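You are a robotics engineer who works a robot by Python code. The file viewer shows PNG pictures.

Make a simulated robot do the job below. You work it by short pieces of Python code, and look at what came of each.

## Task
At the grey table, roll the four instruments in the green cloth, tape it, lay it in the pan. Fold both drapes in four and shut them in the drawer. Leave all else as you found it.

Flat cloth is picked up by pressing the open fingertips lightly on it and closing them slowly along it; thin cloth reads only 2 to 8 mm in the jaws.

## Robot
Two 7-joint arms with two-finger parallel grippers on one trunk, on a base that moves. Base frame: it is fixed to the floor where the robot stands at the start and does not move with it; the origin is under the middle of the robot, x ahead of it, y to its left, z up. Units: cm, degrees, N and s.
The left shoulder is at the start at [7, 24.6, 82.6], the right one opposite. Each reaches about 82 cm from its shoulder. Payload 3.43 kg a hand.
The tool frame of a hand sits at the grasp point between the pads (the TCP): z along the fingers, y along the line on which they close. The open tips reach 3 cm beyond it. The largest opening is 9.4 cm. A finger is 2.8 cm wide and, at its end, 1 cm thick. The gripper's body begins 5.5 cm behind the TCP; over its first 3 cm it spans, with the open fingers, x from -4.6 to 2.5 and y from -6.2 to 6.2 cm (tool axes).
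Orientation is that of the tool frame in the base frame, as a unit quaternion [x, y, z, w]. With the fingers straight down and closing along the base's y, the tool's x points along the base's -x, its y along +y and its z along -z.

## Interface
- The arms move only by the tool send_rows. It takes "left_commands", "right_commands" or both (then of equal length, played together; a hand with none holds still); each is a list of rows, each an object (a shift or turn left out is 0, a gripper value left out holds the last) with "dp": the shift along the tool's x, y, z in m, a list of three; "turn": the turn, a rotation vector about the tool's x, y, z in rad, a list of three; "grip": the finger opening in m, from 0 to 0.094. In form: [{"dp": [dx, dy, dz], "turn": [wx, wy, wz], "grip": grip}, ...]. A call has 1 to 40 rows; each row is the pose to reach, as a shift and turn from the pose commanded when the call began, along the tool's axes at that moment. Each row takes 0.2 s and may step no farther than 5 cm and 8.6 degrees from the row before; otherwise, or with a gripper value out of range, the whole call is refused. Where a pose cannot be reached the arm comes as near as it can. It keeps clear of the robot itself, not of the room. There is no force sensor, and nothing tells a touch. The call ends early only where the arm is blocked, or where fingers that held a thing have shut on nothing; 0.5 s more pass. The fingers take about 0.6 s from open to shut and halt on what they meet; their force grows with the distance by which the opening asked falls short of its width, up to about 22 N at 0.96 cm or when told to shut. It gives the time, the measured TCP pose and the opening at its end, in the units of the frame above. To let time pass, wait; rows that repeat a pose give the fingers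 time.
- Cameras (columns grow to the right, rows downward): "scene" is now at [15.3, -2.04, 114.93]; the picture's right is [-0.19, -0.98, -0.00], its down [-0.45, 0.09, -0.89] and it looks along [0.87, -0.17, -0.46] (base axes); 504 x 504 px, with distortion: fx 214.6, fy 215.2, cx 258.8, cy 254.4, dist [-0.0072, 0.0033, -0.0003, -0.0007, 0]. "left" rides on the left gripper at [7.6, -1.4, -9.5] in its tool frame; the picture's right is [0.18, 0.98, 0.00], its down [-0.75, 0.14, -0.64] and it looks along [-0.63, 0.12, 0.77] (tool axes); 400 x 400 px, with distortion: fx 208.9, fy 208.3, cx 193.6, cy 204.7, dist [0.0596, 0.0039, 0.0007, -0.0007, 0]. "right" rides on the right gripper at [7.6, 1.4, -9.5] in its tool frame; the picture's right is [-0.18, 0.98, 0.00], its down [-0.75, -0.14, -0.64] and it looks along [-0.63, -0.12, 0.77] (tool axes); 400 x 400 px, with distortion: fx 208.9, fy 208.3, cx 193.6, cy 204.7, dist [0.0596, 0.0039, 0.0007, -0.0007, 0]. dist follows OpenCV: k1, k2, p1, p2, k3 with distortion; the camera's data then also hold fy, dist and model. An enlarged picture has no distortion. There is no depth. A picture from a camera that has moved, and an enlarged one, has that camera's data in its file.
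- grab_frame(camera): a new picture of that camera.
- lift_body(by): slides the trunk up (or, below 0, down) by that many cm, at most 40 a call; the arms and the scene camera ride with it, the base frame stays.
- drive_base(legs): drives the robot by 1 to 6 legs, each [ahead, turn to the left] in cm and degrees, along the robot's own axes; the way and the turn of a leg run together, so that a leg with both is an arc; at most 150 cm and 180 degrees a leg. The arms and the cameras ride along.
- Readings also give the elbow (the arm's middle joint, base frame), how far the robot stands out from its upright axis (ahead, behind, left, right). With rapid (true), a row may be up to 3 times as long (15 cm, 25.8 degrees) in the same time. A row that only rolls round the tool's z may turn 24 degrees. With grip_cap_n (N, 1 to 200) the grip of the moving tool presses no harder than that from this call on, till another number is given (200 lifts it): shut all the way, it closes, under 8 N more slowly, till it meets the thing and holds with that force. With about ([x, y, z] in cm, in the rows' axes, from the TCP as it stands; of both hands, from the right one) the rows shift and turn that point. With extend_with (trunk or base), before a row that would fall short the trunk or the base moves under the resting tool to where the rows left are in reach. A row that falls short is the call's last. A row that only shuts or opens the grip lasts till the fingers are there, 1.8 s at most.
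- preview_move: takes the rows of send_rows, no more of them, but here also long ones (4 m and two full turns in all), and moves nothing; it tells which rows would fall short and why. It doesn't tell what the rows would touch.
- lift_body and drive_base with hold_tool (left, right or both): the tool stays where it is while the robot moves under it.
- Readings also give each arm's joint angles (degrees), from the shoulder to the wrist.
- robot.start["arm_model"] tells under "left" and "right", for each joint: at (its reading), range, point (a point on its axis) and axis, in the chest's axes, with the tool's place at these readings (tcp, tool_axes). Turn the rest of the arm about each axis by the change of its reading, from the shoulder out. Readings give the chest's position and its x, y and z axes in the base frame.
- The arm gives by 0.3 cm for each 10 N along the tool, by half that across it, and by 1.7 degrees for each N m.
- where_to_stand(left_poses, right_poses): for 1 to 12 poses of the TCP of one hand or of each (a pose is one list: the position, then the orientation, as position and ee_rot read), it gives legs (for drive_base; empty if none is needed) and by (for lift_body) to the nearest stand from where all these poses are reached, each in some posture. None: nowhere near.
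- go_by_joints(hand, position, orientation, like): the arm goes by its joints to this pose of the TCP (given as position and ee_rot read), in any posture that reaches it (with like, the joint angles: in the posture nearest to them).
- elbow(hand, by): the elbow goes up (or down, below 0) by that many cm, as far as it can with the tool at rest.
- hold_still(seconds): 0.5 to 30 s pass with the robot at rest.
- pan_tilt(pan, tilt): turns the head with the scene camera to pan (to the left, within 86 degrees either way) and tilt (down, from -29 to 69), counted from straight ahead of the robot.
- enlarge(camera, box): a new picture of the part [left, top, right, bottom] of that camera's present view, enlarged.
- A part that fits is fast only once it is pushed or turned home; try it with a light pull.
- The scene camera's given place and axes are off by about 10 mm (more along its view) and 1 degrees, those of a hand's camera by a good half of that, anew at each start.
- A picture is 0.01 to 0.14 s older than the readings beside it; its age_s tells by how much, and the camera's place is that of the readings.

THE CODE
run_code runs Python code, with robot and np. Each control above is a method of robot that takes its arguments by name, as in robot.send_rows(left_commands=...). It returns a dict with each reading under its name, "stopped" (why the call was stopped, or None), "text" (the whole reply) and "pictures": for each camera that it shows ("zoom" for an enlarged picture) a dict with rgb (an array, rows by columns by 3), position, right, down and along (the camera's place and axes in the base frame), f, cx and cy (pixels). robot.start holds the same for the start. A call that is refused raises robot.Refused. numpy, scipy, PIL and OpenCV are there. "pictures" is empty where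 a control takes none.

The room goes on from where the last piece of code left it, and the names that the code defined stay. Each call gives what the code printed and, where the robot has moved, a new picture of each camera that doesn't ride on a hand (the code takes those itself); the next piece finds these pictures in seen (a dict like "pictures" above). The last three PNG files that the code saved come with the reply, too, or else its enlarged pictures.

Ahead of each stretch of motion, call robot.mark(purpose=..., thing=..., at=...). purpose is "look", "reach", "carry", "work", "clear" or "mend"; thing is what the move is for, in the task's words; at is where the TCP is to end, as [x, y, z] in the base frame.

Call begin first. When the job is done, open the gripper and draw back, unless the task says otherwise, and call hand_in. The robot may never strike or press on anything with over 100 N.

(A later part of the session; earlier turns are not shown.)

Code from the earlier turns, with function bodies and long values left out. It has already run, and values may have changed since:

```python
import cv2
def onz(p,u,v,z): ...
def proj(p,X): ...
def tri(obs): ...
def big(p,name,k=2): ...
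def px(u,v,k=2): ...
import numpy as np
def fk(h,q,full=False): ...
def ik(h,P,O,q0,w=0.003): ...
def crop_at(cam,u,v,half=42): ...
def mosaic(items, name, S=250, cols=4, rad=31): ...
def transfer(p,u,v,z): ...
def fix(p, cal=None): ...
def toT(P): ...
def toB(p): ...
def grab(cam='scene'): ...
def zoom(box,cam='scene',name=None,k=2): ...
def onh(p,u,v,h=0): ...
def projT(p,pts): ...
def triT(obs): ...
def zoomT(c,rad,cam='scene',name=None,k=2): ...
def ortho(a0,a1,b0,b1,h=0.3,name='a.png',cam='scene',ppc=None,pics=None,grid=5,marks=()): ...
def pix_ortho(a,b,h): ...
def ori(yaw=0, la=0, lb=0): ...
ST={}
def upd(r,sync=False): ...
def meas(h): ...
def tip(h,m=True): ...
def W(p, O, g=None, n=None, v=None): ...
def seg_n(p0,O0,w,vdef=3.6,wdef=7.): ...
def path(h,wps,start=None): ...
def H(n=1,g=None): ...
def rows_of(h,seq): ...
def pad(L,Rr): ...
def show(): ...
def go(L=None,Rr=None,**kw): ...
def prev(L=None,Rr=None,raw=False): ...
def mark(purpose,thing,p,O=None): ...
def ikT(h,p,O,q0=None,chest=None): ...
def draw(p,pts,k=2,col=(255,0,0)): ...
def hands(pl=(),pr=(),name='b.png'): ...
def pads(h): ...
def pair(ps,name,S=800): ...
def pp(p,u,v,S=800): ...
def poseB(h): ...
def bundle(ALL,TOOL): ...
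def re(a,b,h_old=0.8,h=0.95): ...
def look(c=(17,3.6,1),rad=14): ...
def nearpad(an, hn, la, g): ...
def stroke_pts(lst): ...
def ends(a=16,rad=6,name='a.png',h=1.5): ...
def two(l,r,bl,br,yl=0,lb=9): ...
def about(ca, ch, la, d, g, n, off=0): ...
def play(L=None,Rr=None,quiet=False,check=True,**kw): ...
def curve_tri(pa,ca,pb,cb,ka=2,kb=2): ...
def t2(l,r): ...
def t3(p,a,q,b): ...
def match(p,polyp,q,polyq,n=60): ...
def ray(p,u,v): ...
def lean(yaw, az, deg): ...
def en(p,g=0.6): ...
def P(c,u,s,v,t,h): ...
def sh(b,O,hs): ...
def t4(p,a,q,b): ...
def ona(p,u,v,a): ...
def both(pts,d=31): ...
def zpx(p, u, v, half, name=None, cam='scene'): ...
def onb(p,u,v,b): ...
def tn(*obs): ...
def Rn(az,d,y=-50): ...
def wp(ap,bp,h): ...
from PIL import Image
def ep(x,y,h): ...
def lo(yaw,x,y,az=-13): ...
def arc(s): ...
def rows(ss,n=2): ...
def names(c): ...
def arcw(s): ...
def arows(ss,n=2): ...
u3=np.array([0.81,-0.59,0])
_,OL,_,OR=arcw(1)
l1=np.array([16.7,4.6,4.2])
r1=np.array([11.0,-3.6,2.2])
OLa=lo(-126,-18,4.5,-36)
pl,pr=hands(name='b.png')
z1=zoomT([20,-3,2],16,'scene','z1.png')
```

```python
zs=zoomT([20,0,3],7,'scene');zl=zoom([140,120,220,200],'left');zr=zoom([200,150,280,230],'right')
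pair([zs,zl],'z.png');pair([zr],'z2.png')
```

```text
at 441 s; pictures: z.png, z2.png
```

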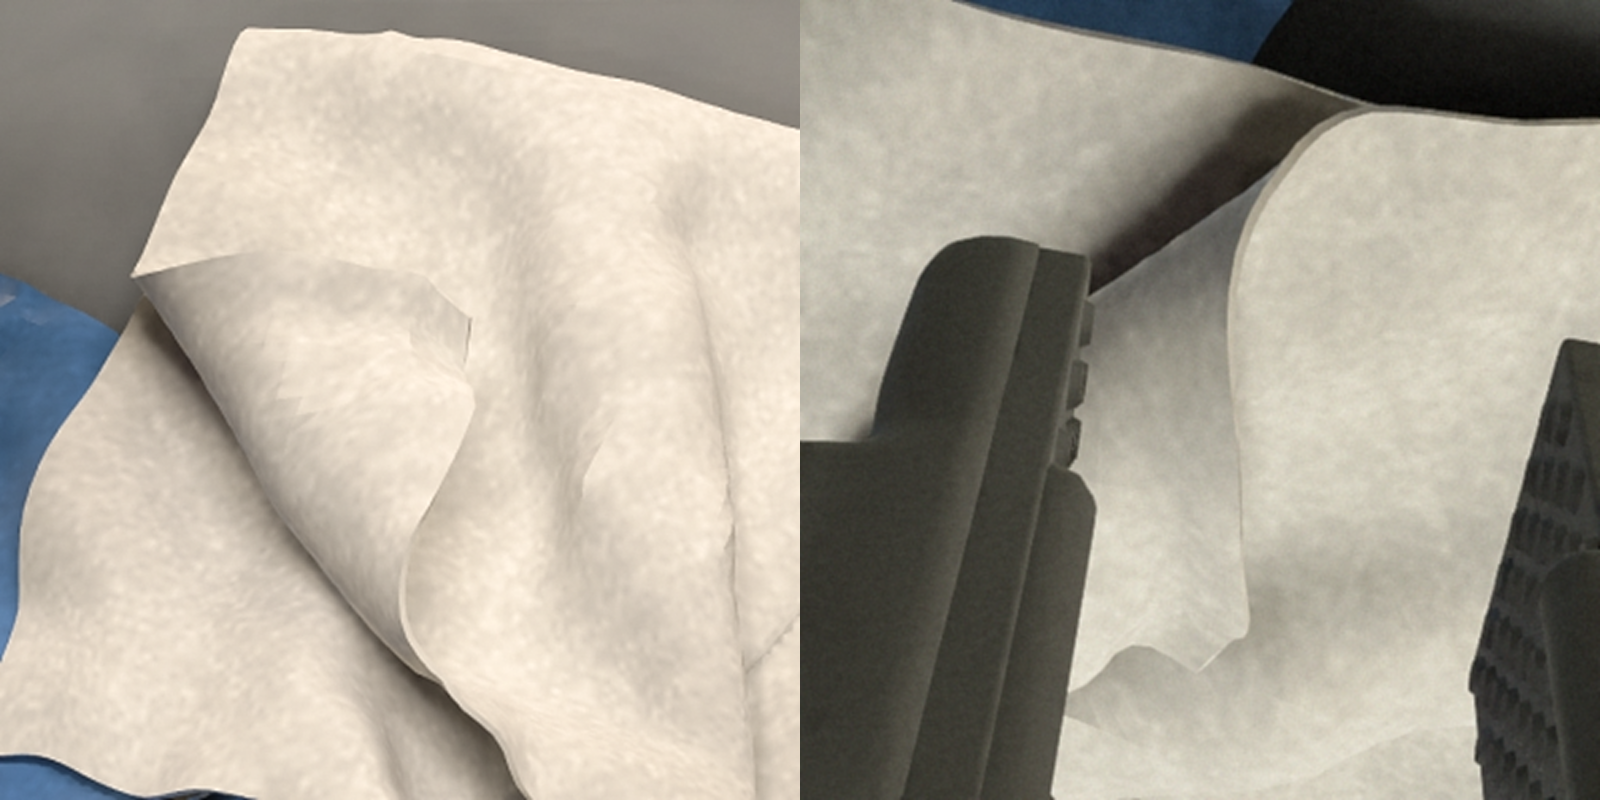

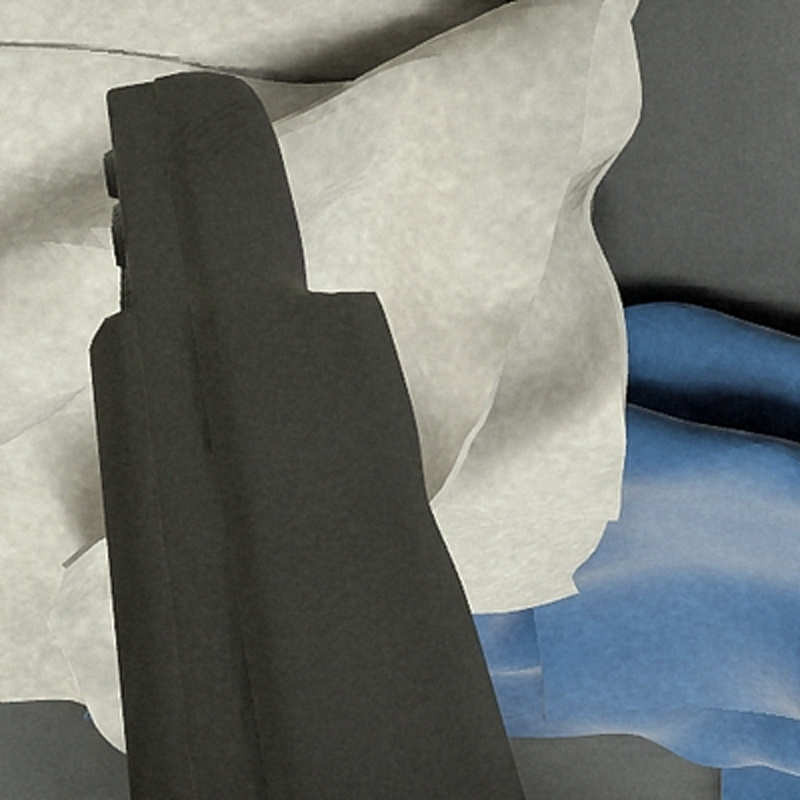

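```python
print('tip',t4(zs,(471,319),zl,(1247-800,636)))
print('tip',t4(zs,(471,319),zr,(65,567)))
print('tip',t4(zl,(447,636),zr,(65,567)))
print('notch',t4(zs,(466,372),zl,(1200-800,670)))
print('crease',t4(zs,(133,275),zl,(1365-800,105)))
print('inner corner',t3(z1,(172,706),pl,(218,223)))
print('fold corner',t3(z1,(322,295),pl,(487,268)))
print('fold corner R',t3(z1,(772,415),pr,(1104-800,298)))
print('near fold',t3(z1,(620,864),pr,(1333-800,276)))
print('near fold top',t3(z1,(603,820),pr,(1326-800,298)))
for u in [(425,530),(403,600),(440,680),(250,255),(300,400),(520,400)]:
    print(u,[onh(zs,*pp(zs,*u),h).round(1) for h in (3,4.5,6)])
```

```text
tip (array([20.85, -1.62,  4.16]), [0.18, 0.18])
tip (array([20.35, -1.52,  4.88]), [0.06, 0.06])
tip (array([20.83, -1.28,  4.61]), [0.24, 0.24])
notch (array([19.97, -1.6 ,  4.36]), [0.47, 0.47])
crease (array([23.63,  4.31,  2.45]), [0.19, 0.19])
inner corner (array([14.92,  7.82,  1.56]), [0.01, 0.01])
fold corner (array([29.09,  2.11,  1.61]), [0.04, 0.04])
fold corner R (array([ 22.99, -12.31,  -0.04]), [0.07, 0.07])
near fold (array([ 8.39, -4.84,  0.44]), [0.05, 0.05])
near fold top (array([ 9.31, -4.49,  1.84]), [0.01, 0.01])
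(425, 530) [array([17.3, -0.3,  3. ]), array([16.6, -0.3,  4.5]), array([15.9, -0.3,  6. ])]
(403, 600) [array([16.1,  0.3,  3. ]), array([15.4,  0.2,  4.5]), array([14.7,  0.1,  6. ])]
(440, 680) [array([14.5, -0.2,  3. ]), array([13.8, -0.2,  4.5]), array([13.2, -0.3,  6. ])]
(250, 255) [array([23.2,  2.3,  3. ]), array([22.3,  2.2,  4.5]), array([21.5,  2. ,  6. ])]
(300, 400) [array([20.2,  1.6,  3. ]), array([19.4,  1.5,  4.5]), array([18.6,  1.5,  6. ])]
(520, 400) [array([19.6, -2.2,  3. ]), array([18.8, -2.2,  4.5]), array([18. , -2.2,  6. ])]
at 441 s; pictures: none, as the robot has not moved
```

```python
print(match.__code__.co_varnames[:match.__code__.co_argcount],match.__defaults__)
def warp(p,a,b,h,half=0.9,n=21):
    g=np.linspace(-half,half,n);A,B=np.meshgrid(a+g,b+g);PB=toB(np.stack([A.ravel(),B.ravel(),np.full(A.size,h)],1))
    Xc=PB-p['position'];z=Xc@p['along'];u=(Xc@p['right'])/z*p['f']+p['cx'];v=(Xc@p['down'])/z*p.get('fy',p['f'])+p['cy']
    gim=p['rgb'].astype('f4').mean(2)
    o=cv2.remap(gim,u.reshape(n,n).astype('f4'),v.reshape(n,n).astype('f4'),cv2.INTER_LINEAR)
    return o-cv2.GaussianBlur(o,(0,0),3)
def ncc(x,y):
    x=x-x.mean();y=y-y.mean();return float((x*y).sum()/np.sqrt((x*x).sum()*(y*y).sum()+1e-9))
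zl2=zoom([100,100,250,250],'left');zr2=zoom([150,130,280,260],'right');zs2=zoomT([19,-1,2],10,'scene')
pair([zl2,zr2],'z.png')
for a,b in [(22,-3),(21,-3),(23,-2),(22,-4.5),(20,-4.5),(19,-2.5),(24,0),(25,-3),(17,4),(18,5.5),(20,4),(16,2)]:
    hs=np.arange(0,6,.1);o=[]
    for q in (zl2,zr2):
        s=[ncc(warp(zs2,a,b,h),warp(q,a,b,h)) for h in hs];o.append((round(hs[np.argmax(s)],1),round(max(s),2)))
    print(a,b,o)
```

```text
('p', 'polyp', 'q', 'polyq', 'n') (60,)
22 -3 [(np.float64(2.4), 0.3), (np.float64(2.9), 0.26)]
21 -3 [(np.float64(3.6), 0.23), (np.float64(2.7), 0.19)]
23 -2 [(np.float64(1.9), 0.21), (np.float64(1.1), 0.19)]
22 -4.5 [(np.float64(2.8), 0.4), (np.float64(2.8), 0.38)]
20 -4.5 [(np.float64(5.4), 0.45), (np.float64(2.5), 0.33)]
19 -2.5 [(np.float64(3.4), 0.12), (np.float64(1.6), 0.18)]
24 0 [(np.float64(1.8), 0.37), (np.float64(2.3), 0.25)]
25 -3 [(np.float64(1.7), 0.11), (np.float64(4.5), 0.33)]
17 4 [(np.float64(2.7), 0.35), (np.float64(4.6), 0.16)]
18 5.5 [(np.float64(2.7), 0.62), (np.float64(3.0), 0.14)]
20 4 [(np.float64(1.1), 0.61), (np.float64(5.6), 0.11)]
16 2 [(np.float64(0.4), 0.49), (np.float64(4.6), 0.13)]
at 441 s; pictures: z.png
```

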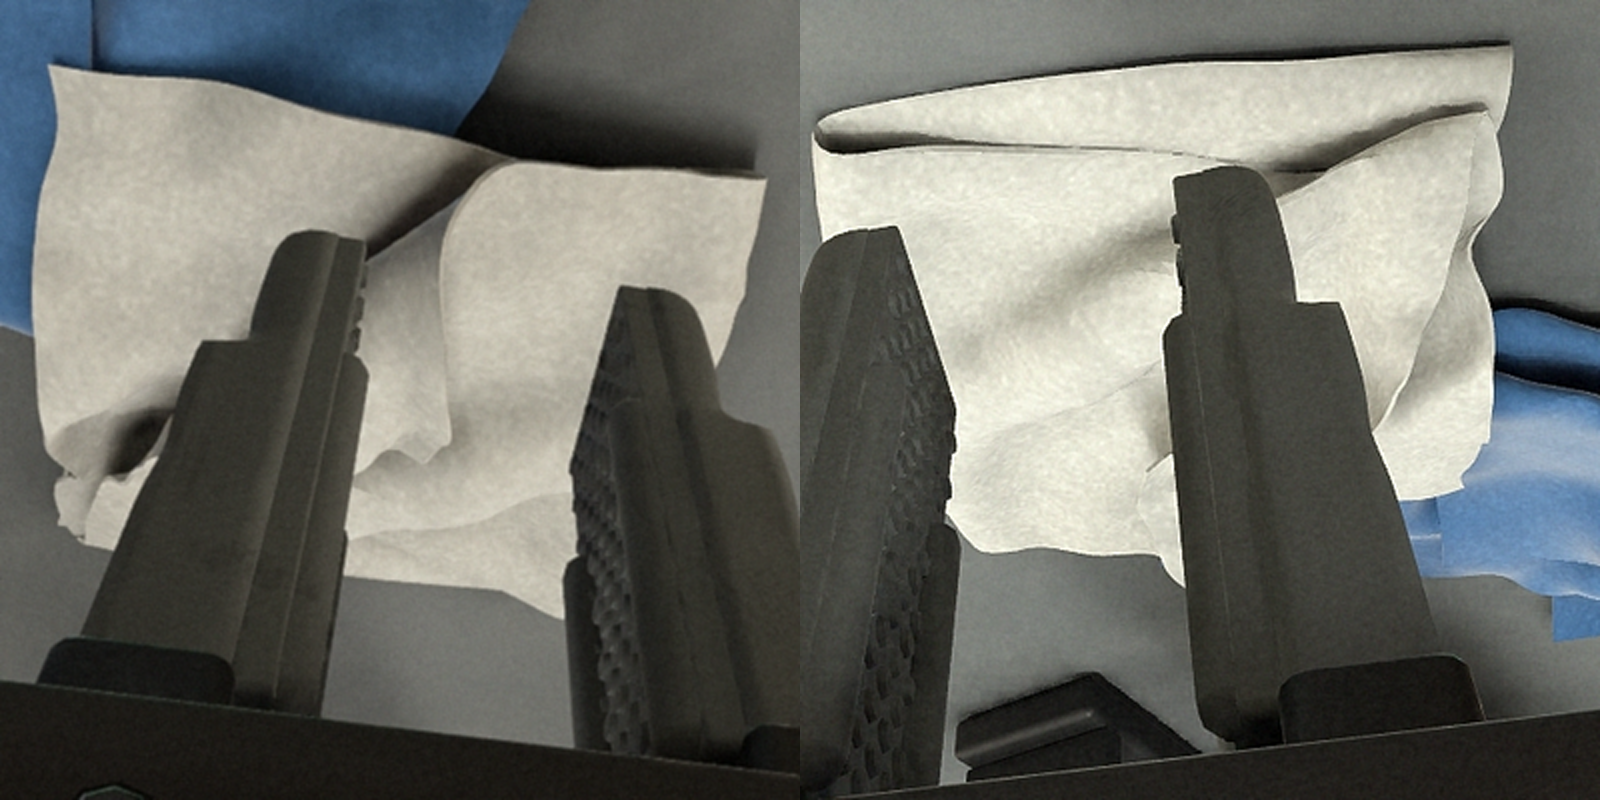

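```python
ortho(-5,28,-2,32,1.0,'o.png');
zb=zoomT([10,15,1],16,'scene','z1.png')
```

```text
o.png: a=28-y/30.30, b=32-x/30.30
at 441 s; pictures: o.png, z1.png
```

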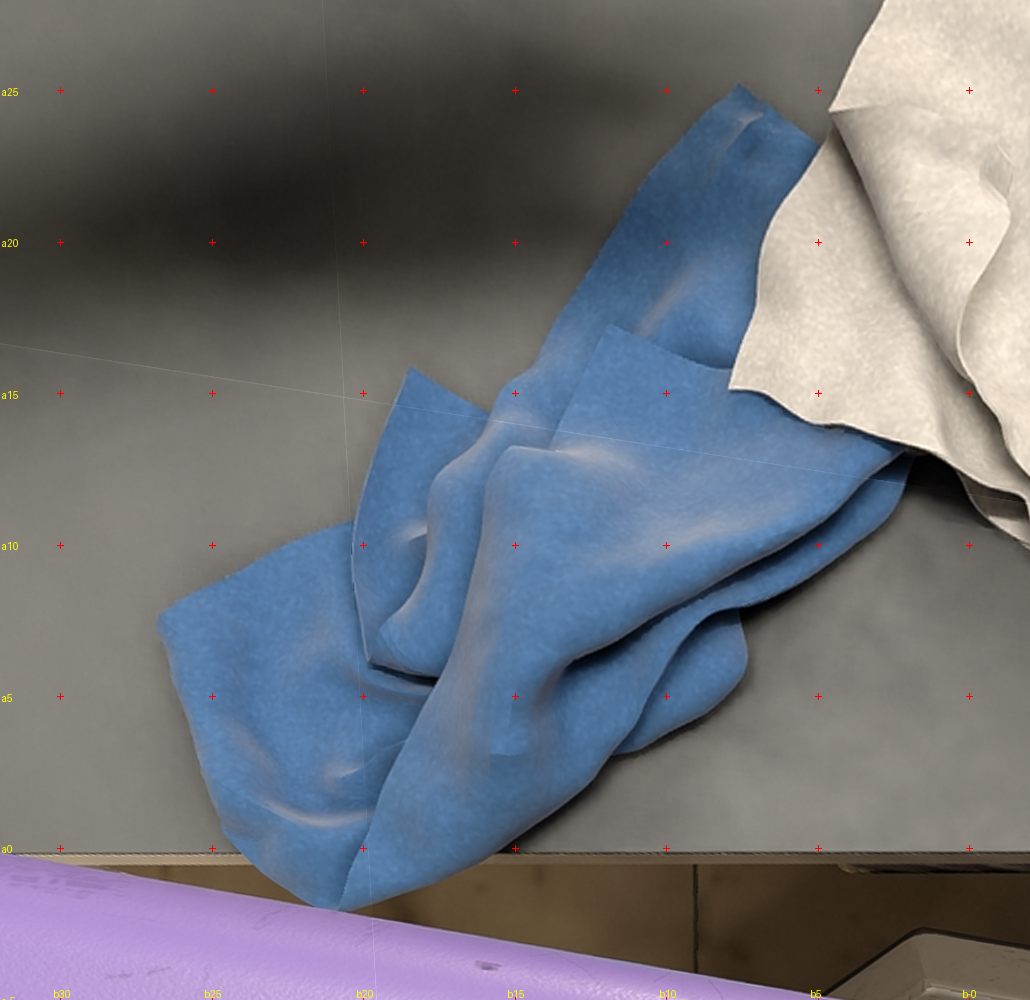

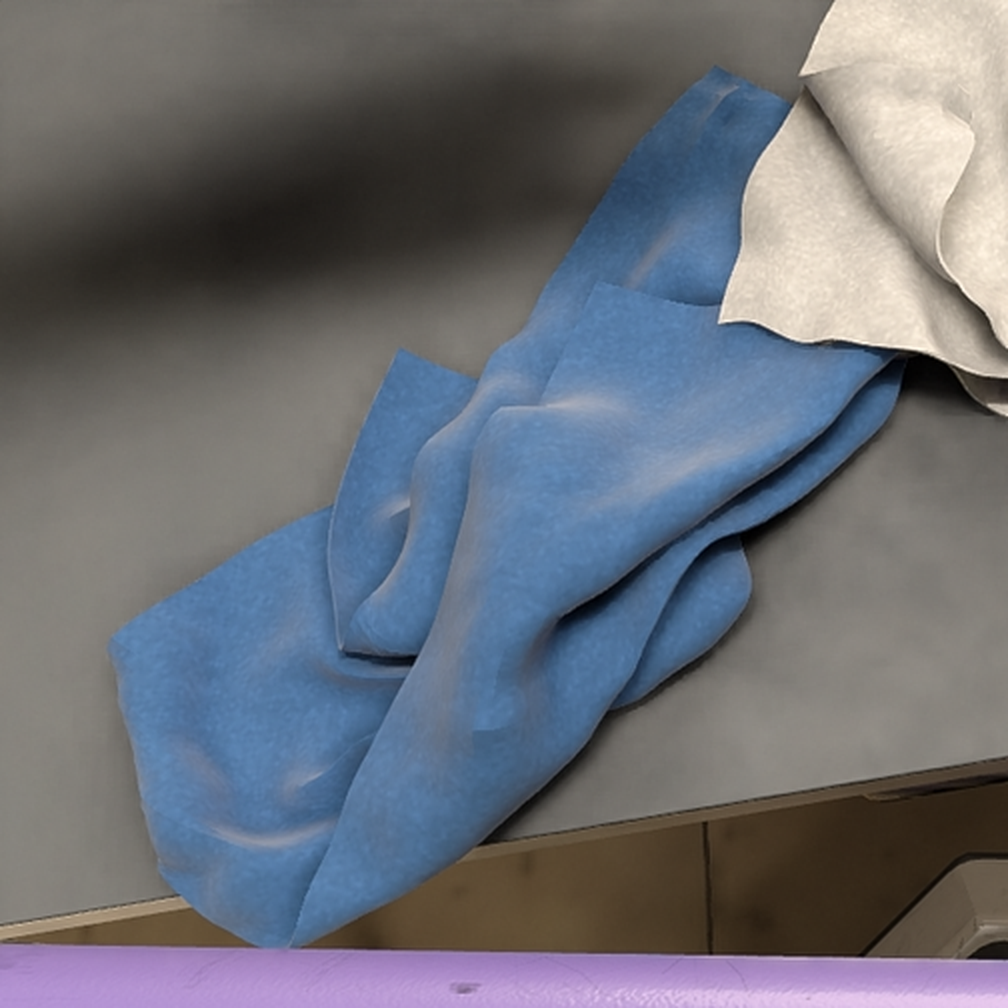

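```python
p=grab('scene')
for uv in [(27,305),(5,290),(10,335)]: print([onh(p,*uv,h).round(0) for h in (-85,-40,0)])
Image.fromarray(p['rgb']).resize((1008,1008),Image.LANCZOS).save('s.png')
print(ST['stands out'],ST['robot x, y, heading'])
```

```text
[array([ 53., 141., -85.]), array([ 33.,  96., -40.]), array([16., 56., -0.])]
[array([ 66., 160., -85.]), array([ 42., 109., -40.]), array([21., 63., -0.])]
[array([ 35., 145., -85.]), array([ 21.,  99., -40.]), array([ 8., 57., -0.])]
[47.0, 27.0, 53.0, 50.0] [40.26, -5.96, -22.2]
at 441 s; pictures: s.png
```

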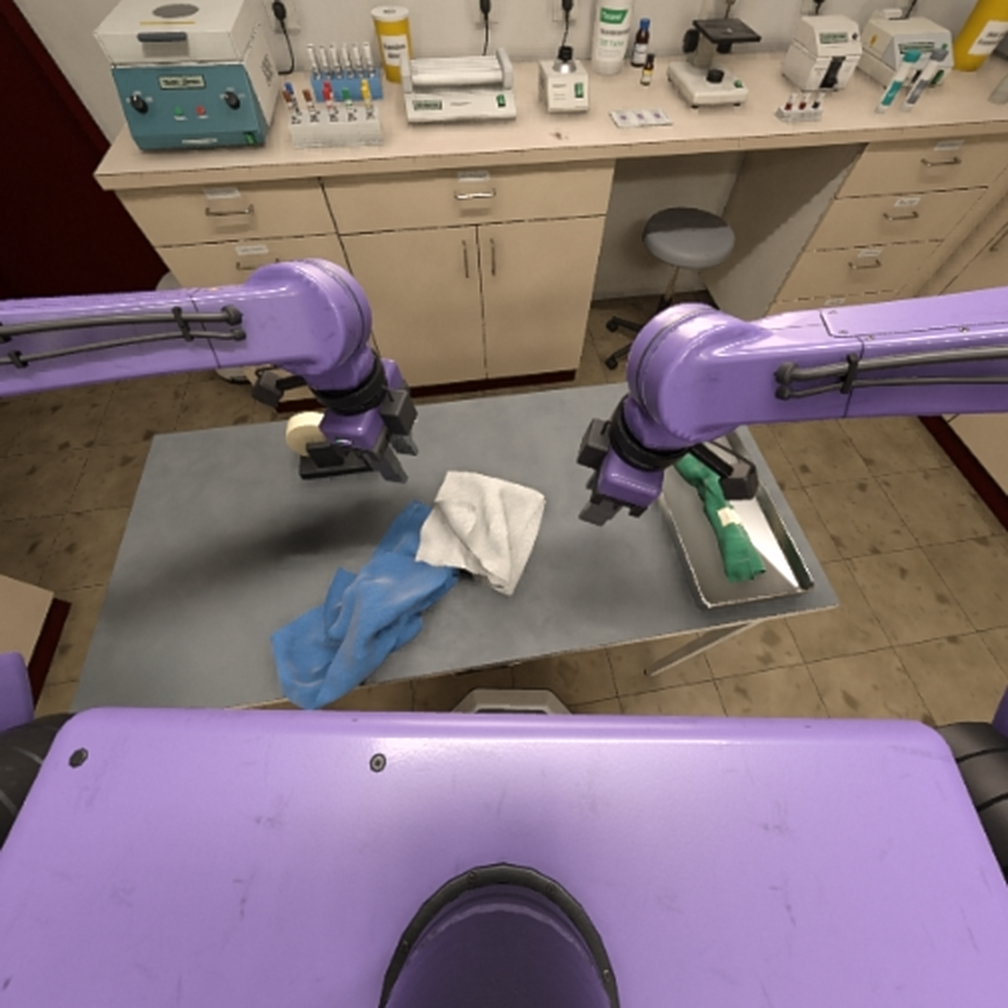

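```python
mark('reach','blue drape',[4,30,13],None)
r=robot.drive_base(legs=[[-8,35]]);print(r['stopped']);upd(r,True);show()
pl,pr=hands(name='b.png')
ortho(-5,35,-15,45,1.0,'o.png');
```

```text
None
L tip [ 3.57 30.41 12.91] err [0. 0. 0.] rot 0.0 grip 2.99 q [113.8, 52.3, 69.3, 122.4, -52.4, -88.6, -9.6] el [-25.  52.  39.]
R tip [ 8.07  6.68 14.82] err [0. 0. 0.] rot 0.0 grip 3.01 q [133.7, 43.5, 57.3, 133.7, -50.6, -71.9, 23.0] el [ 12. -29.  47.]
t 443.2 chest [-28.65  -0.62  32.24]
o.png: a=35-y/21.67, b=45-x/21.67
at 443 s; pictures: scene, b.png, o.png
```

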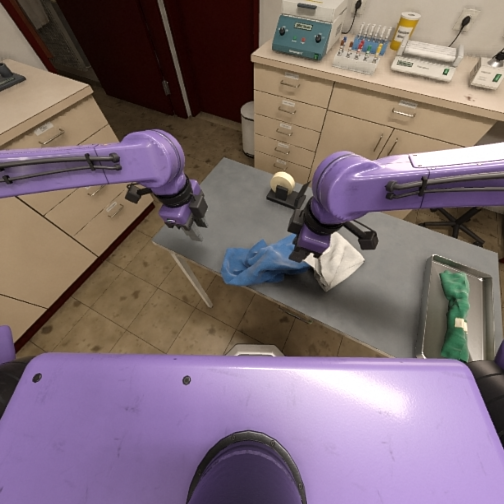

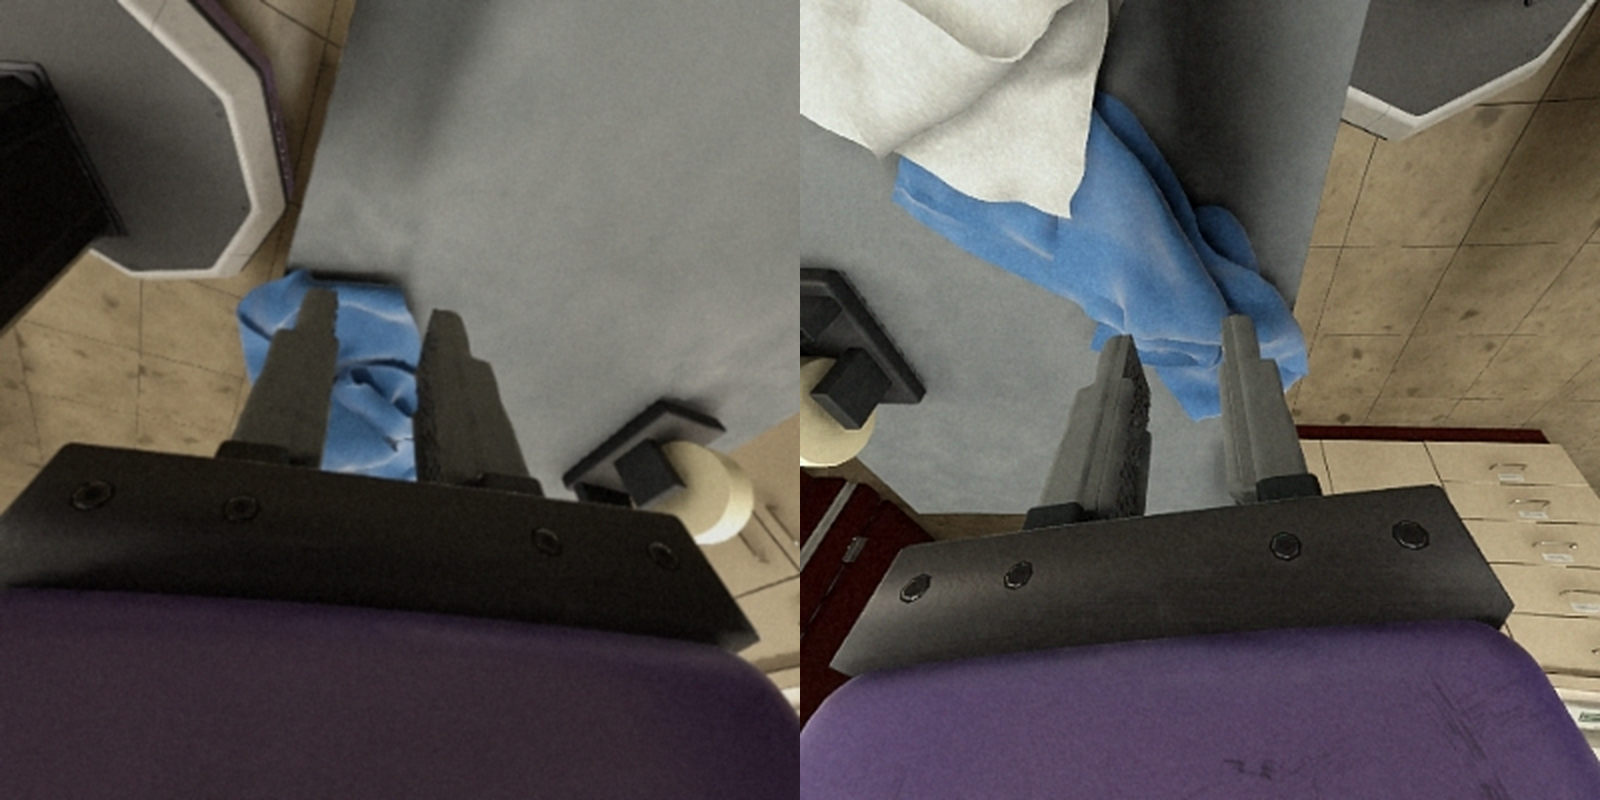

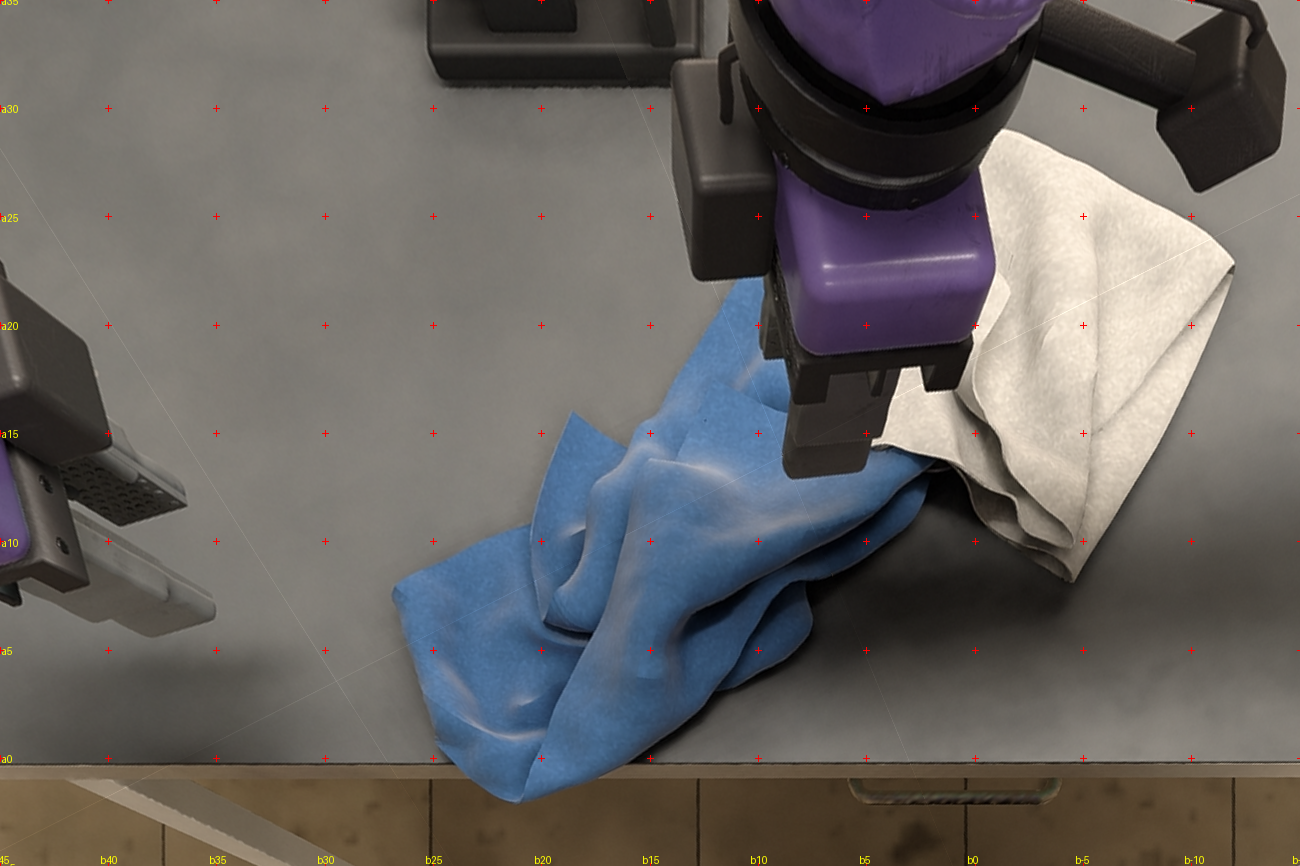

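```python
zr=zoom([80,80,190,190],'right');zr3=zoom([20,0,160,110],'right');pair([zr,zr3],'z.png')
zb2=zoomT([15,15,1],7,'scene');pair([zb2],'z2.png')
```

```text
at 443 s; pictures: z.png, z2.png
```

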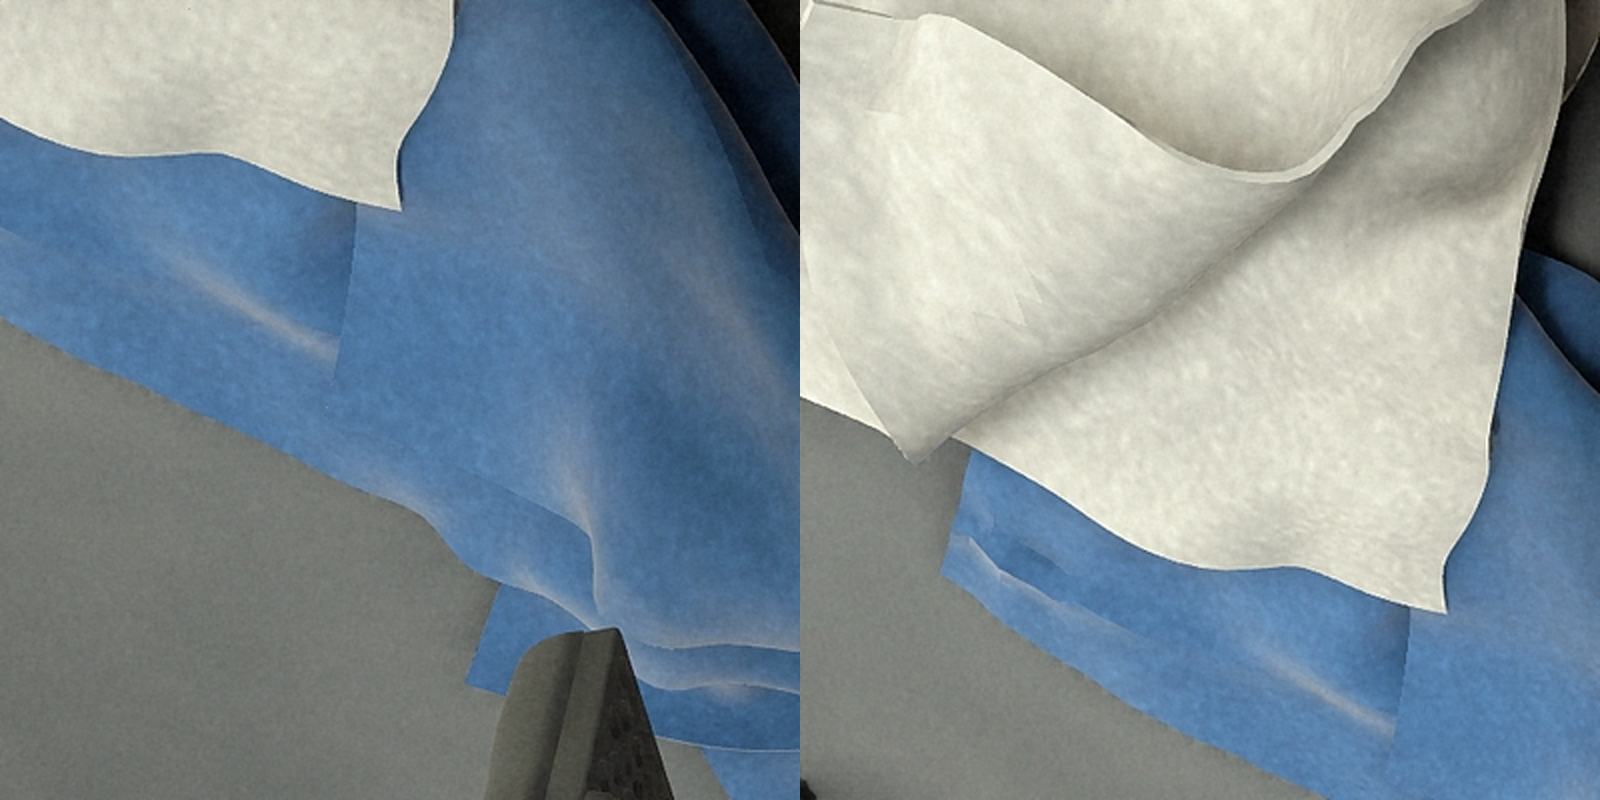

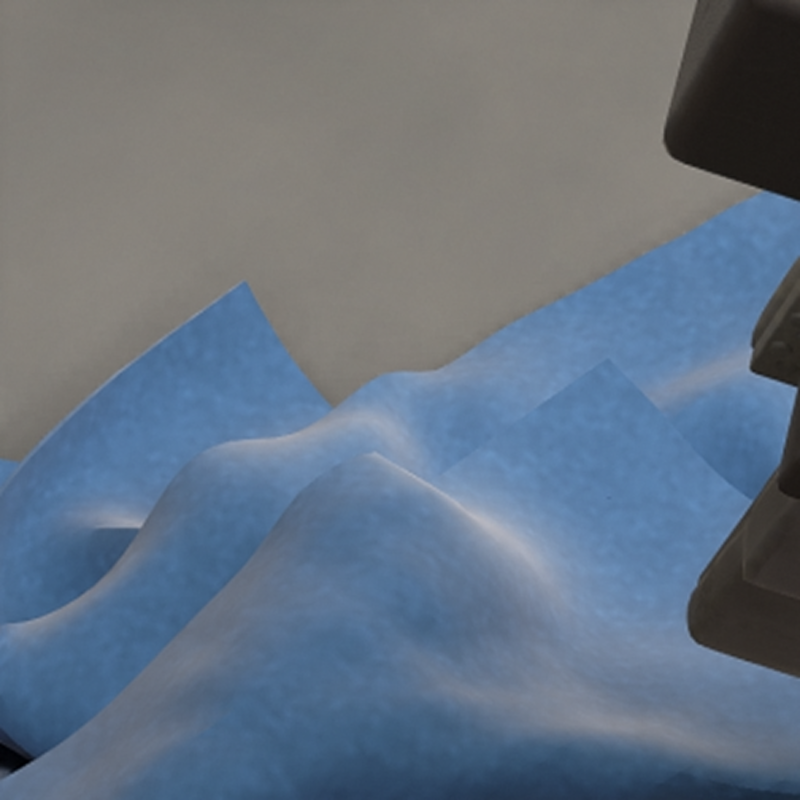

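```python
OS=lean(32,-60,28)
mark('mend','white drape',[16.4,7.2,4.4],OS)
go(None,[W([19,-3,11],lean(55,-60,20),g=1.0,n=7),W([22.4,-4.4,5.5],OS,g=0.3,n=5),W([21.8,-3.2,3.4],OS,n=3),W([20.6,-0.6,3.2],OS,n=3),W([19.3,2.0,3.7],OS,n=3)])
pr=grab('right');z1=zoomT([19,1,3],11,'scene','z1.png');pair([zoom([100,60,300,260],'right')],'z.png')
```

```text
L tip [ 3.61 30.41 12.9 ] err [ 0.04 -0.   -0.01] rot 0.2 grip 2.99 q [113.8, 52.3, 69.3, 122.4, -52.3, -88.7, -9.6] el [-25.  52.  39.]
R tip [19.31  1.98  3.68] err [ 0.01 -0.02 -0.02] rot 0.3 grip 0.4 q [120.9, 57.7, 38.4, 113.8, -42.1, -52.4, 40.1] el [ 13. -34.  39.]
t 447.9 chest [-28.61  -0.62  32.2 ]
at 448 s; pictures: scene, z1.png, z.png
```

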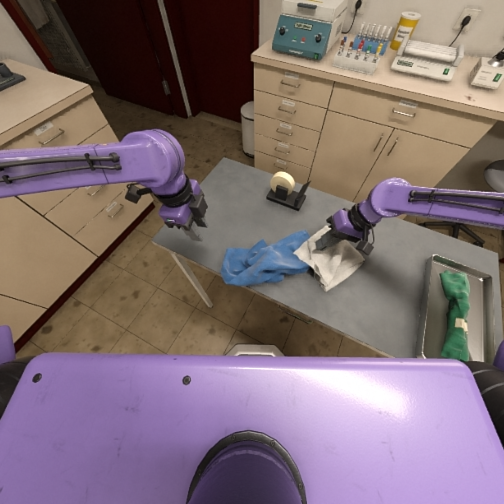

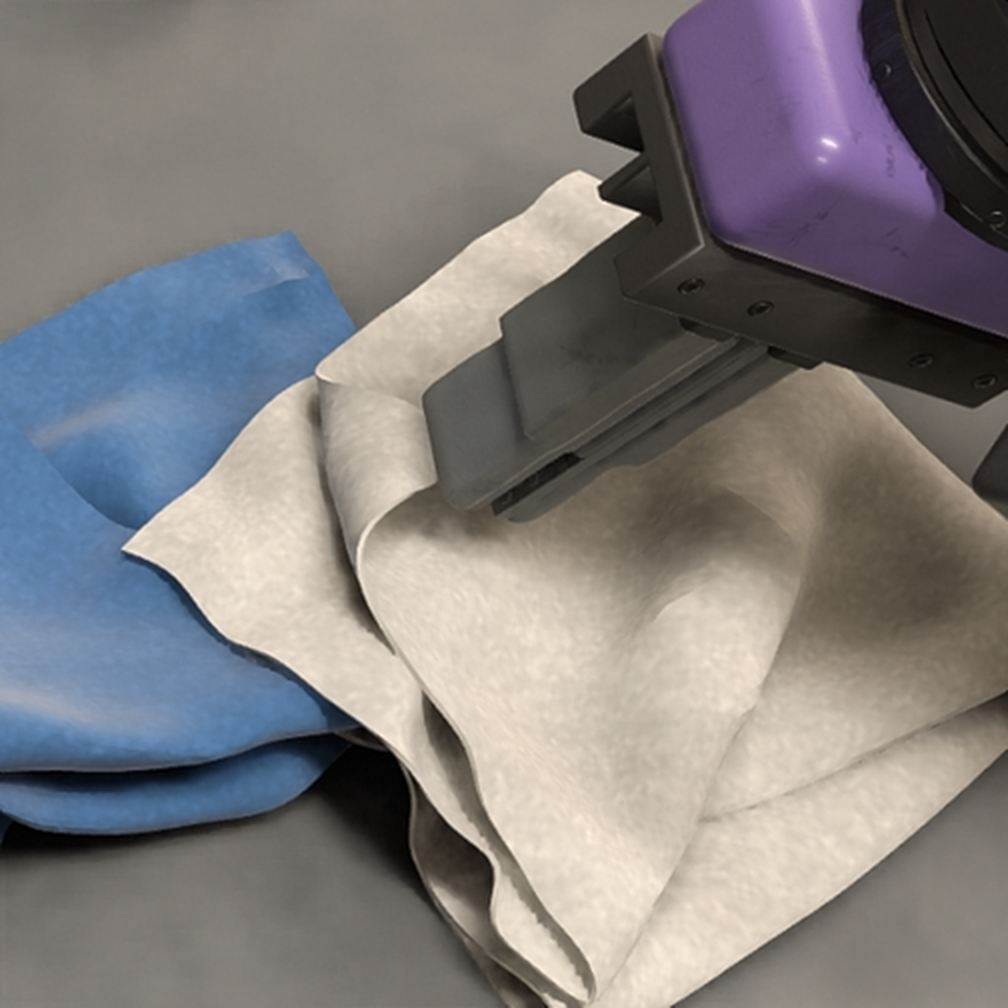

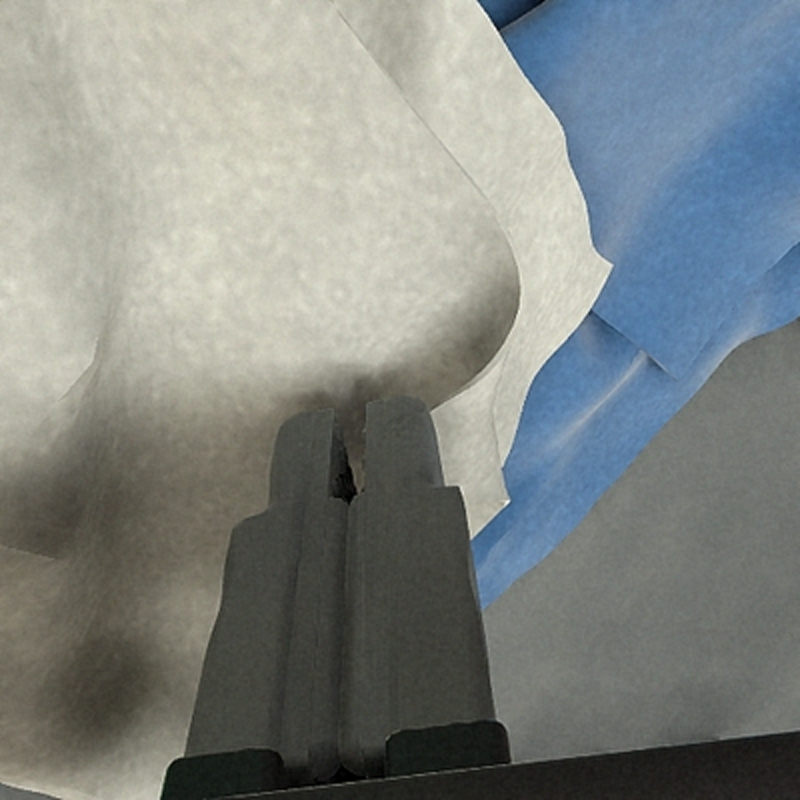

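```python
go(None,[W([17.8,4.6,3.6],OS,n=3),W([16.2,7.4,3.5],OS,n=3),W([15.4,8.8,4.2],OS,n=2),W([15.6,9.5,9],lean(50,-60,15),g=2.5,n=4)])
z1=zoomT([19,1,3],14,'scene','z1.png');pair([zoom([80,40,320,280],'right')],'z.png')
```

```text
L tip [ 3.58 30.41 12.9 ] err [ 0.02  0.   -0.01] rot 0.0 grip 2.99 q [113.9, 52.3, 69.3, 122.4, -52.3, -88.7, -9.6] el [-25.  52.  39.]
R tip [15.58  9.43  9.  ] err [-0.02 -0.07 -0.  ] rot 0.3 grip 2.49 q [127.2, 37.0, 45.4, 115.0, -43.4, -57.9, 46.8] el [ 14. -25.  45.]
t 450.7 chest [-28.63  -0.62  32.18]
at 451 s; pictures: scene, z1.png, z.png
```

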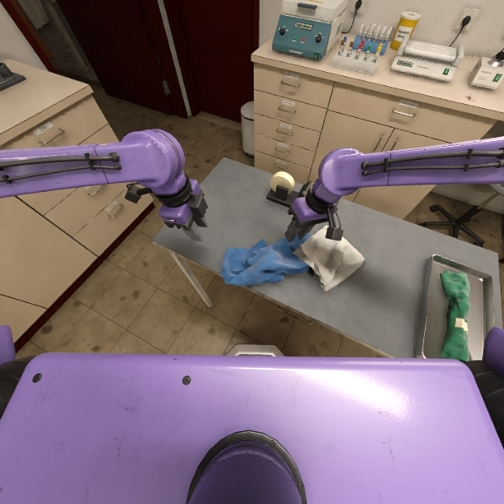

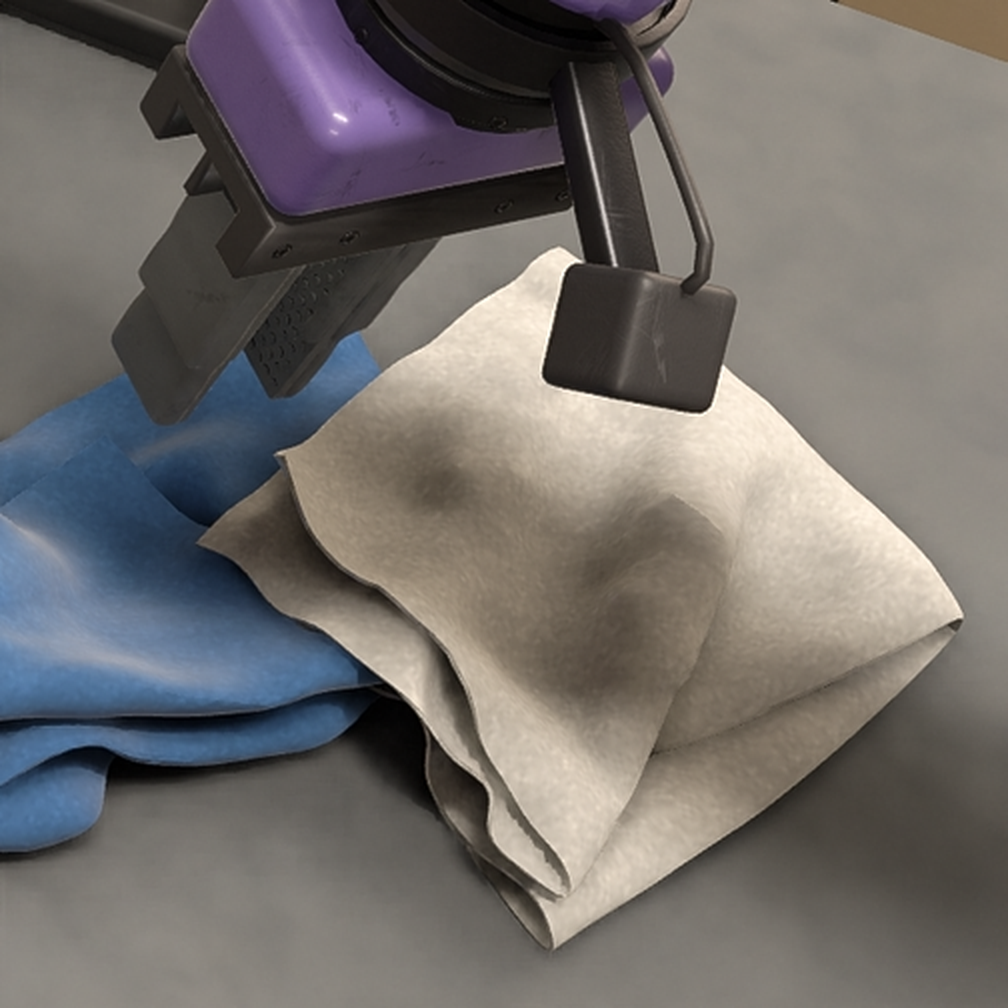

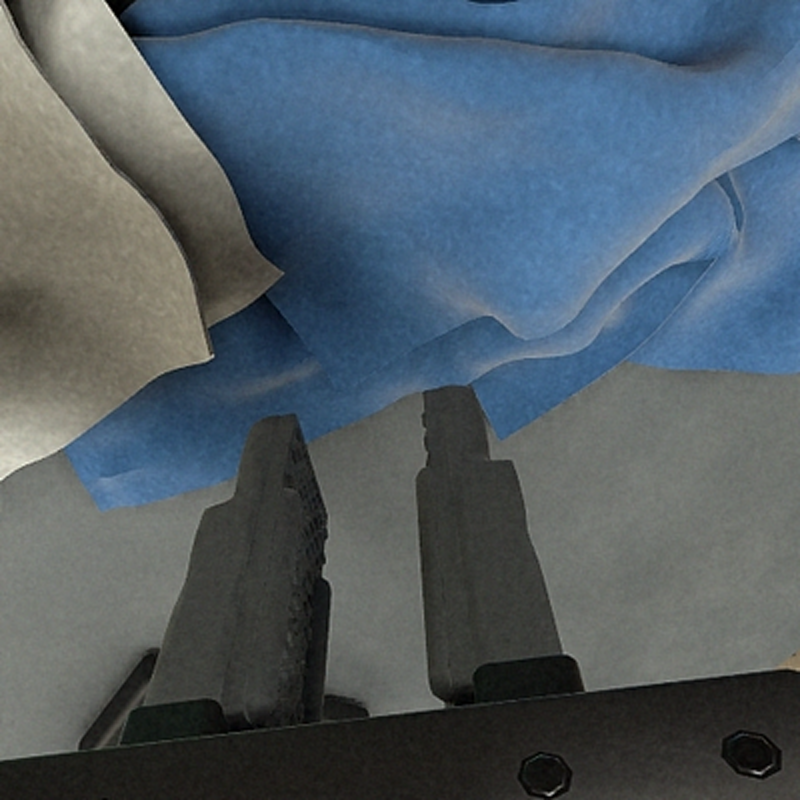

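```python
zq=zoom([140,100,250,210],'right');pair([zq,zb2],'z.png')
print('C2',t4(zb2,(607,358),zr,(330,392)),'C1',t4(zb2,(246,281),zr,(467,684)))
print('peak',t4(zb2,(375,454),zr,(592,535)))
```

```text
C2 (array([17.6 , 12.03,  0.5 ]), [0.17, 0.17]) C1 (array([15.9 , 18.46,  1.23]), [0.01, 0.01])
peak (array([12.99, 14.55,  1.68]), [0.41, 0.41])
at 451 s; pictures: z.png
```

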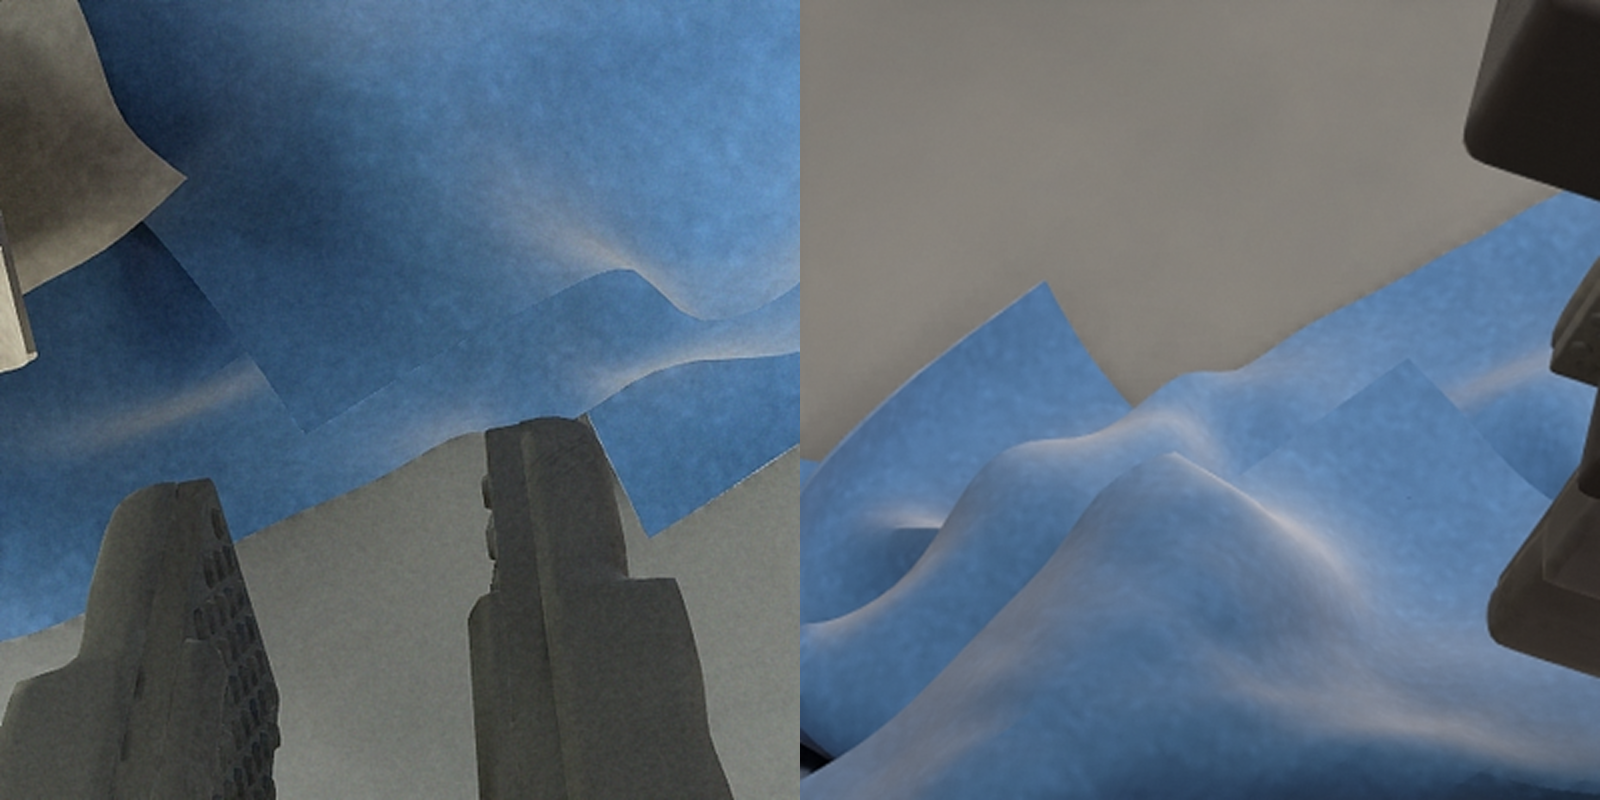

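```python
print('C2',t4(zb2,(607,358),zq,(307,432)),t4(zr,(330,392),zq,(307,432)))
print('C1',t4(zb2,(246,281),zq,(650,538)),t4(zr,(467,684),zq,(650,538)))
print('peak',t4(zr,(592,535),zq,(632,269)))
try:
    print(match(zb2,[pp(zb2,*u) for u in [(607,358),(660,408),(700,455),(750,497)]],zq,[pp(zq,*u) for u in [(307,432),(250,360),(200,292),(142,222)]],n=8))
except Exception as e: print(e)
for u in [(250,360),(200,292),(142,222),(400,378),(500,320),(632,269)]:
    print(u,[onh(zq,*pp(zq,*u),h).round(1) for h in (0.5,1.2,2)])
for u in [(660,408),(700,455),(750,497),(520,420),(440,478)]:
    print(u,[onh(zb2,*pp(zb2,*u),h).round(1) for h in (0.5,1.2,2)])
```

```text
C2 (array([17.45, 12.03,  0.98]), [0.02, 0.02]) (array([19.  , 14.42, -3.59]), [0.01, 0.01])
C1 (array([15.99, 18.5 ,  1.06]), [0.01, 0.01]) (array([15.9 , 18.34,  1.32]), [0.05, 0.05])
peak (array([12.56, 13.97,  2.05]), [0.04, 0.04])
[(array([18.14, 14.29, -1.87]), 4.98), (array([18.41, 14.2 , -2.74]), 4.64), (array([18.65, 14.15, -3.58]), 4.35), (array([18.78, 13.97, -4.06]), 4.03)]
(250, 360) [array([17.1, 10.8,  0.5]), array([16.8, 10.5,  1.2]), array([16.6, 10.1,  2. ])]
(200, 292) [array([16.6,  9.5,  0.5]), array([16.3,  9.2,  1.2]), array([16.1,  8.9,  2. ])]
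(142, 222) [array([16.1,  8.3,  0.5]), array([15.9,  8. ,  1.2]), array([15.7,  7.8,  2. ])]
(400, 378) [array([16.1, 13. ,  0.5]), array([15.9, 12.6,  1.2]), array([15.7, 12.1,  2. ])]
(500, 320) [array([14.5, 13.8,  0.5]), array([14.3, 13.3,  1.2]), array([14.2, 12.9,  2. ])]
(632, 269) [array([12.7, 15. ,  0.5]), array([12.6, 14.6,  1.2]), array([12.5, 14. ,  2. ])]
(660, 408) [array([17.2, 10.8,  0.5]), array([16.8, 10.8,  1.2]), array([16.3, 10.7,  2. ])]
(700, 455) [array([16.7,  9.8,  0.5]), array([16.2,  9.8,  1.2]), array([15.8,  9.7,  2. ])]
(750, 497) [array([16.3,  8.7,  0.5]), array([15.8,  8.7,  1.2]), array([15.4,  8.6,  2. ])]
(520, 420) [array([15.9, 13. ,  0.5]), array([15.5, 12.9,  1.2]), array([15. , 12.8,  2. ])]
(440, 478) [array([14.1, 13.8,  0.5]), array([13.7, 13.7,  1.2]), array([13.3, 13.5,  2. ])]
at 451 s; pictures: none, as the robot has not moved
```

```python
uc=np.array([0.927,-0.375,0]);OC=lo(68,2,0,-22);pc=np.array([16.05,10.75,0.55])
mark('reach','blue drape',pc,OC)
go(None,[W(pc+[0,0,3],OC,g=2.8,n=5),W(pc,OC,n=3)])
zq=zoom([130,100,250,220],'right');zs=zoomT([16,11,1],6,'scene');pair([en(zq),zs],'z.png')
```

```text
L tip [ 3.6  30.38 12.88] err [ 0.04 -0.02 -0.03] rot 0.0 grip 2.99 q [113.8, 52.3, 69.3, 122.4, -52.4, -88.6, -9.6] el [-25.  52.  39.]
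R tip [16.05 10.72  0.52] err [-0.   -0.03 -0.03] rot 0.3 grip 2.79 q [115.4, 22.1, 45.2, 105.4, -53.4, -60.1, 39.9] el [ 15. -17.  42.]
t 452.8 chest [-28.6   -0.65  32.21]
at 453 s; pictures: scene, z.png
```

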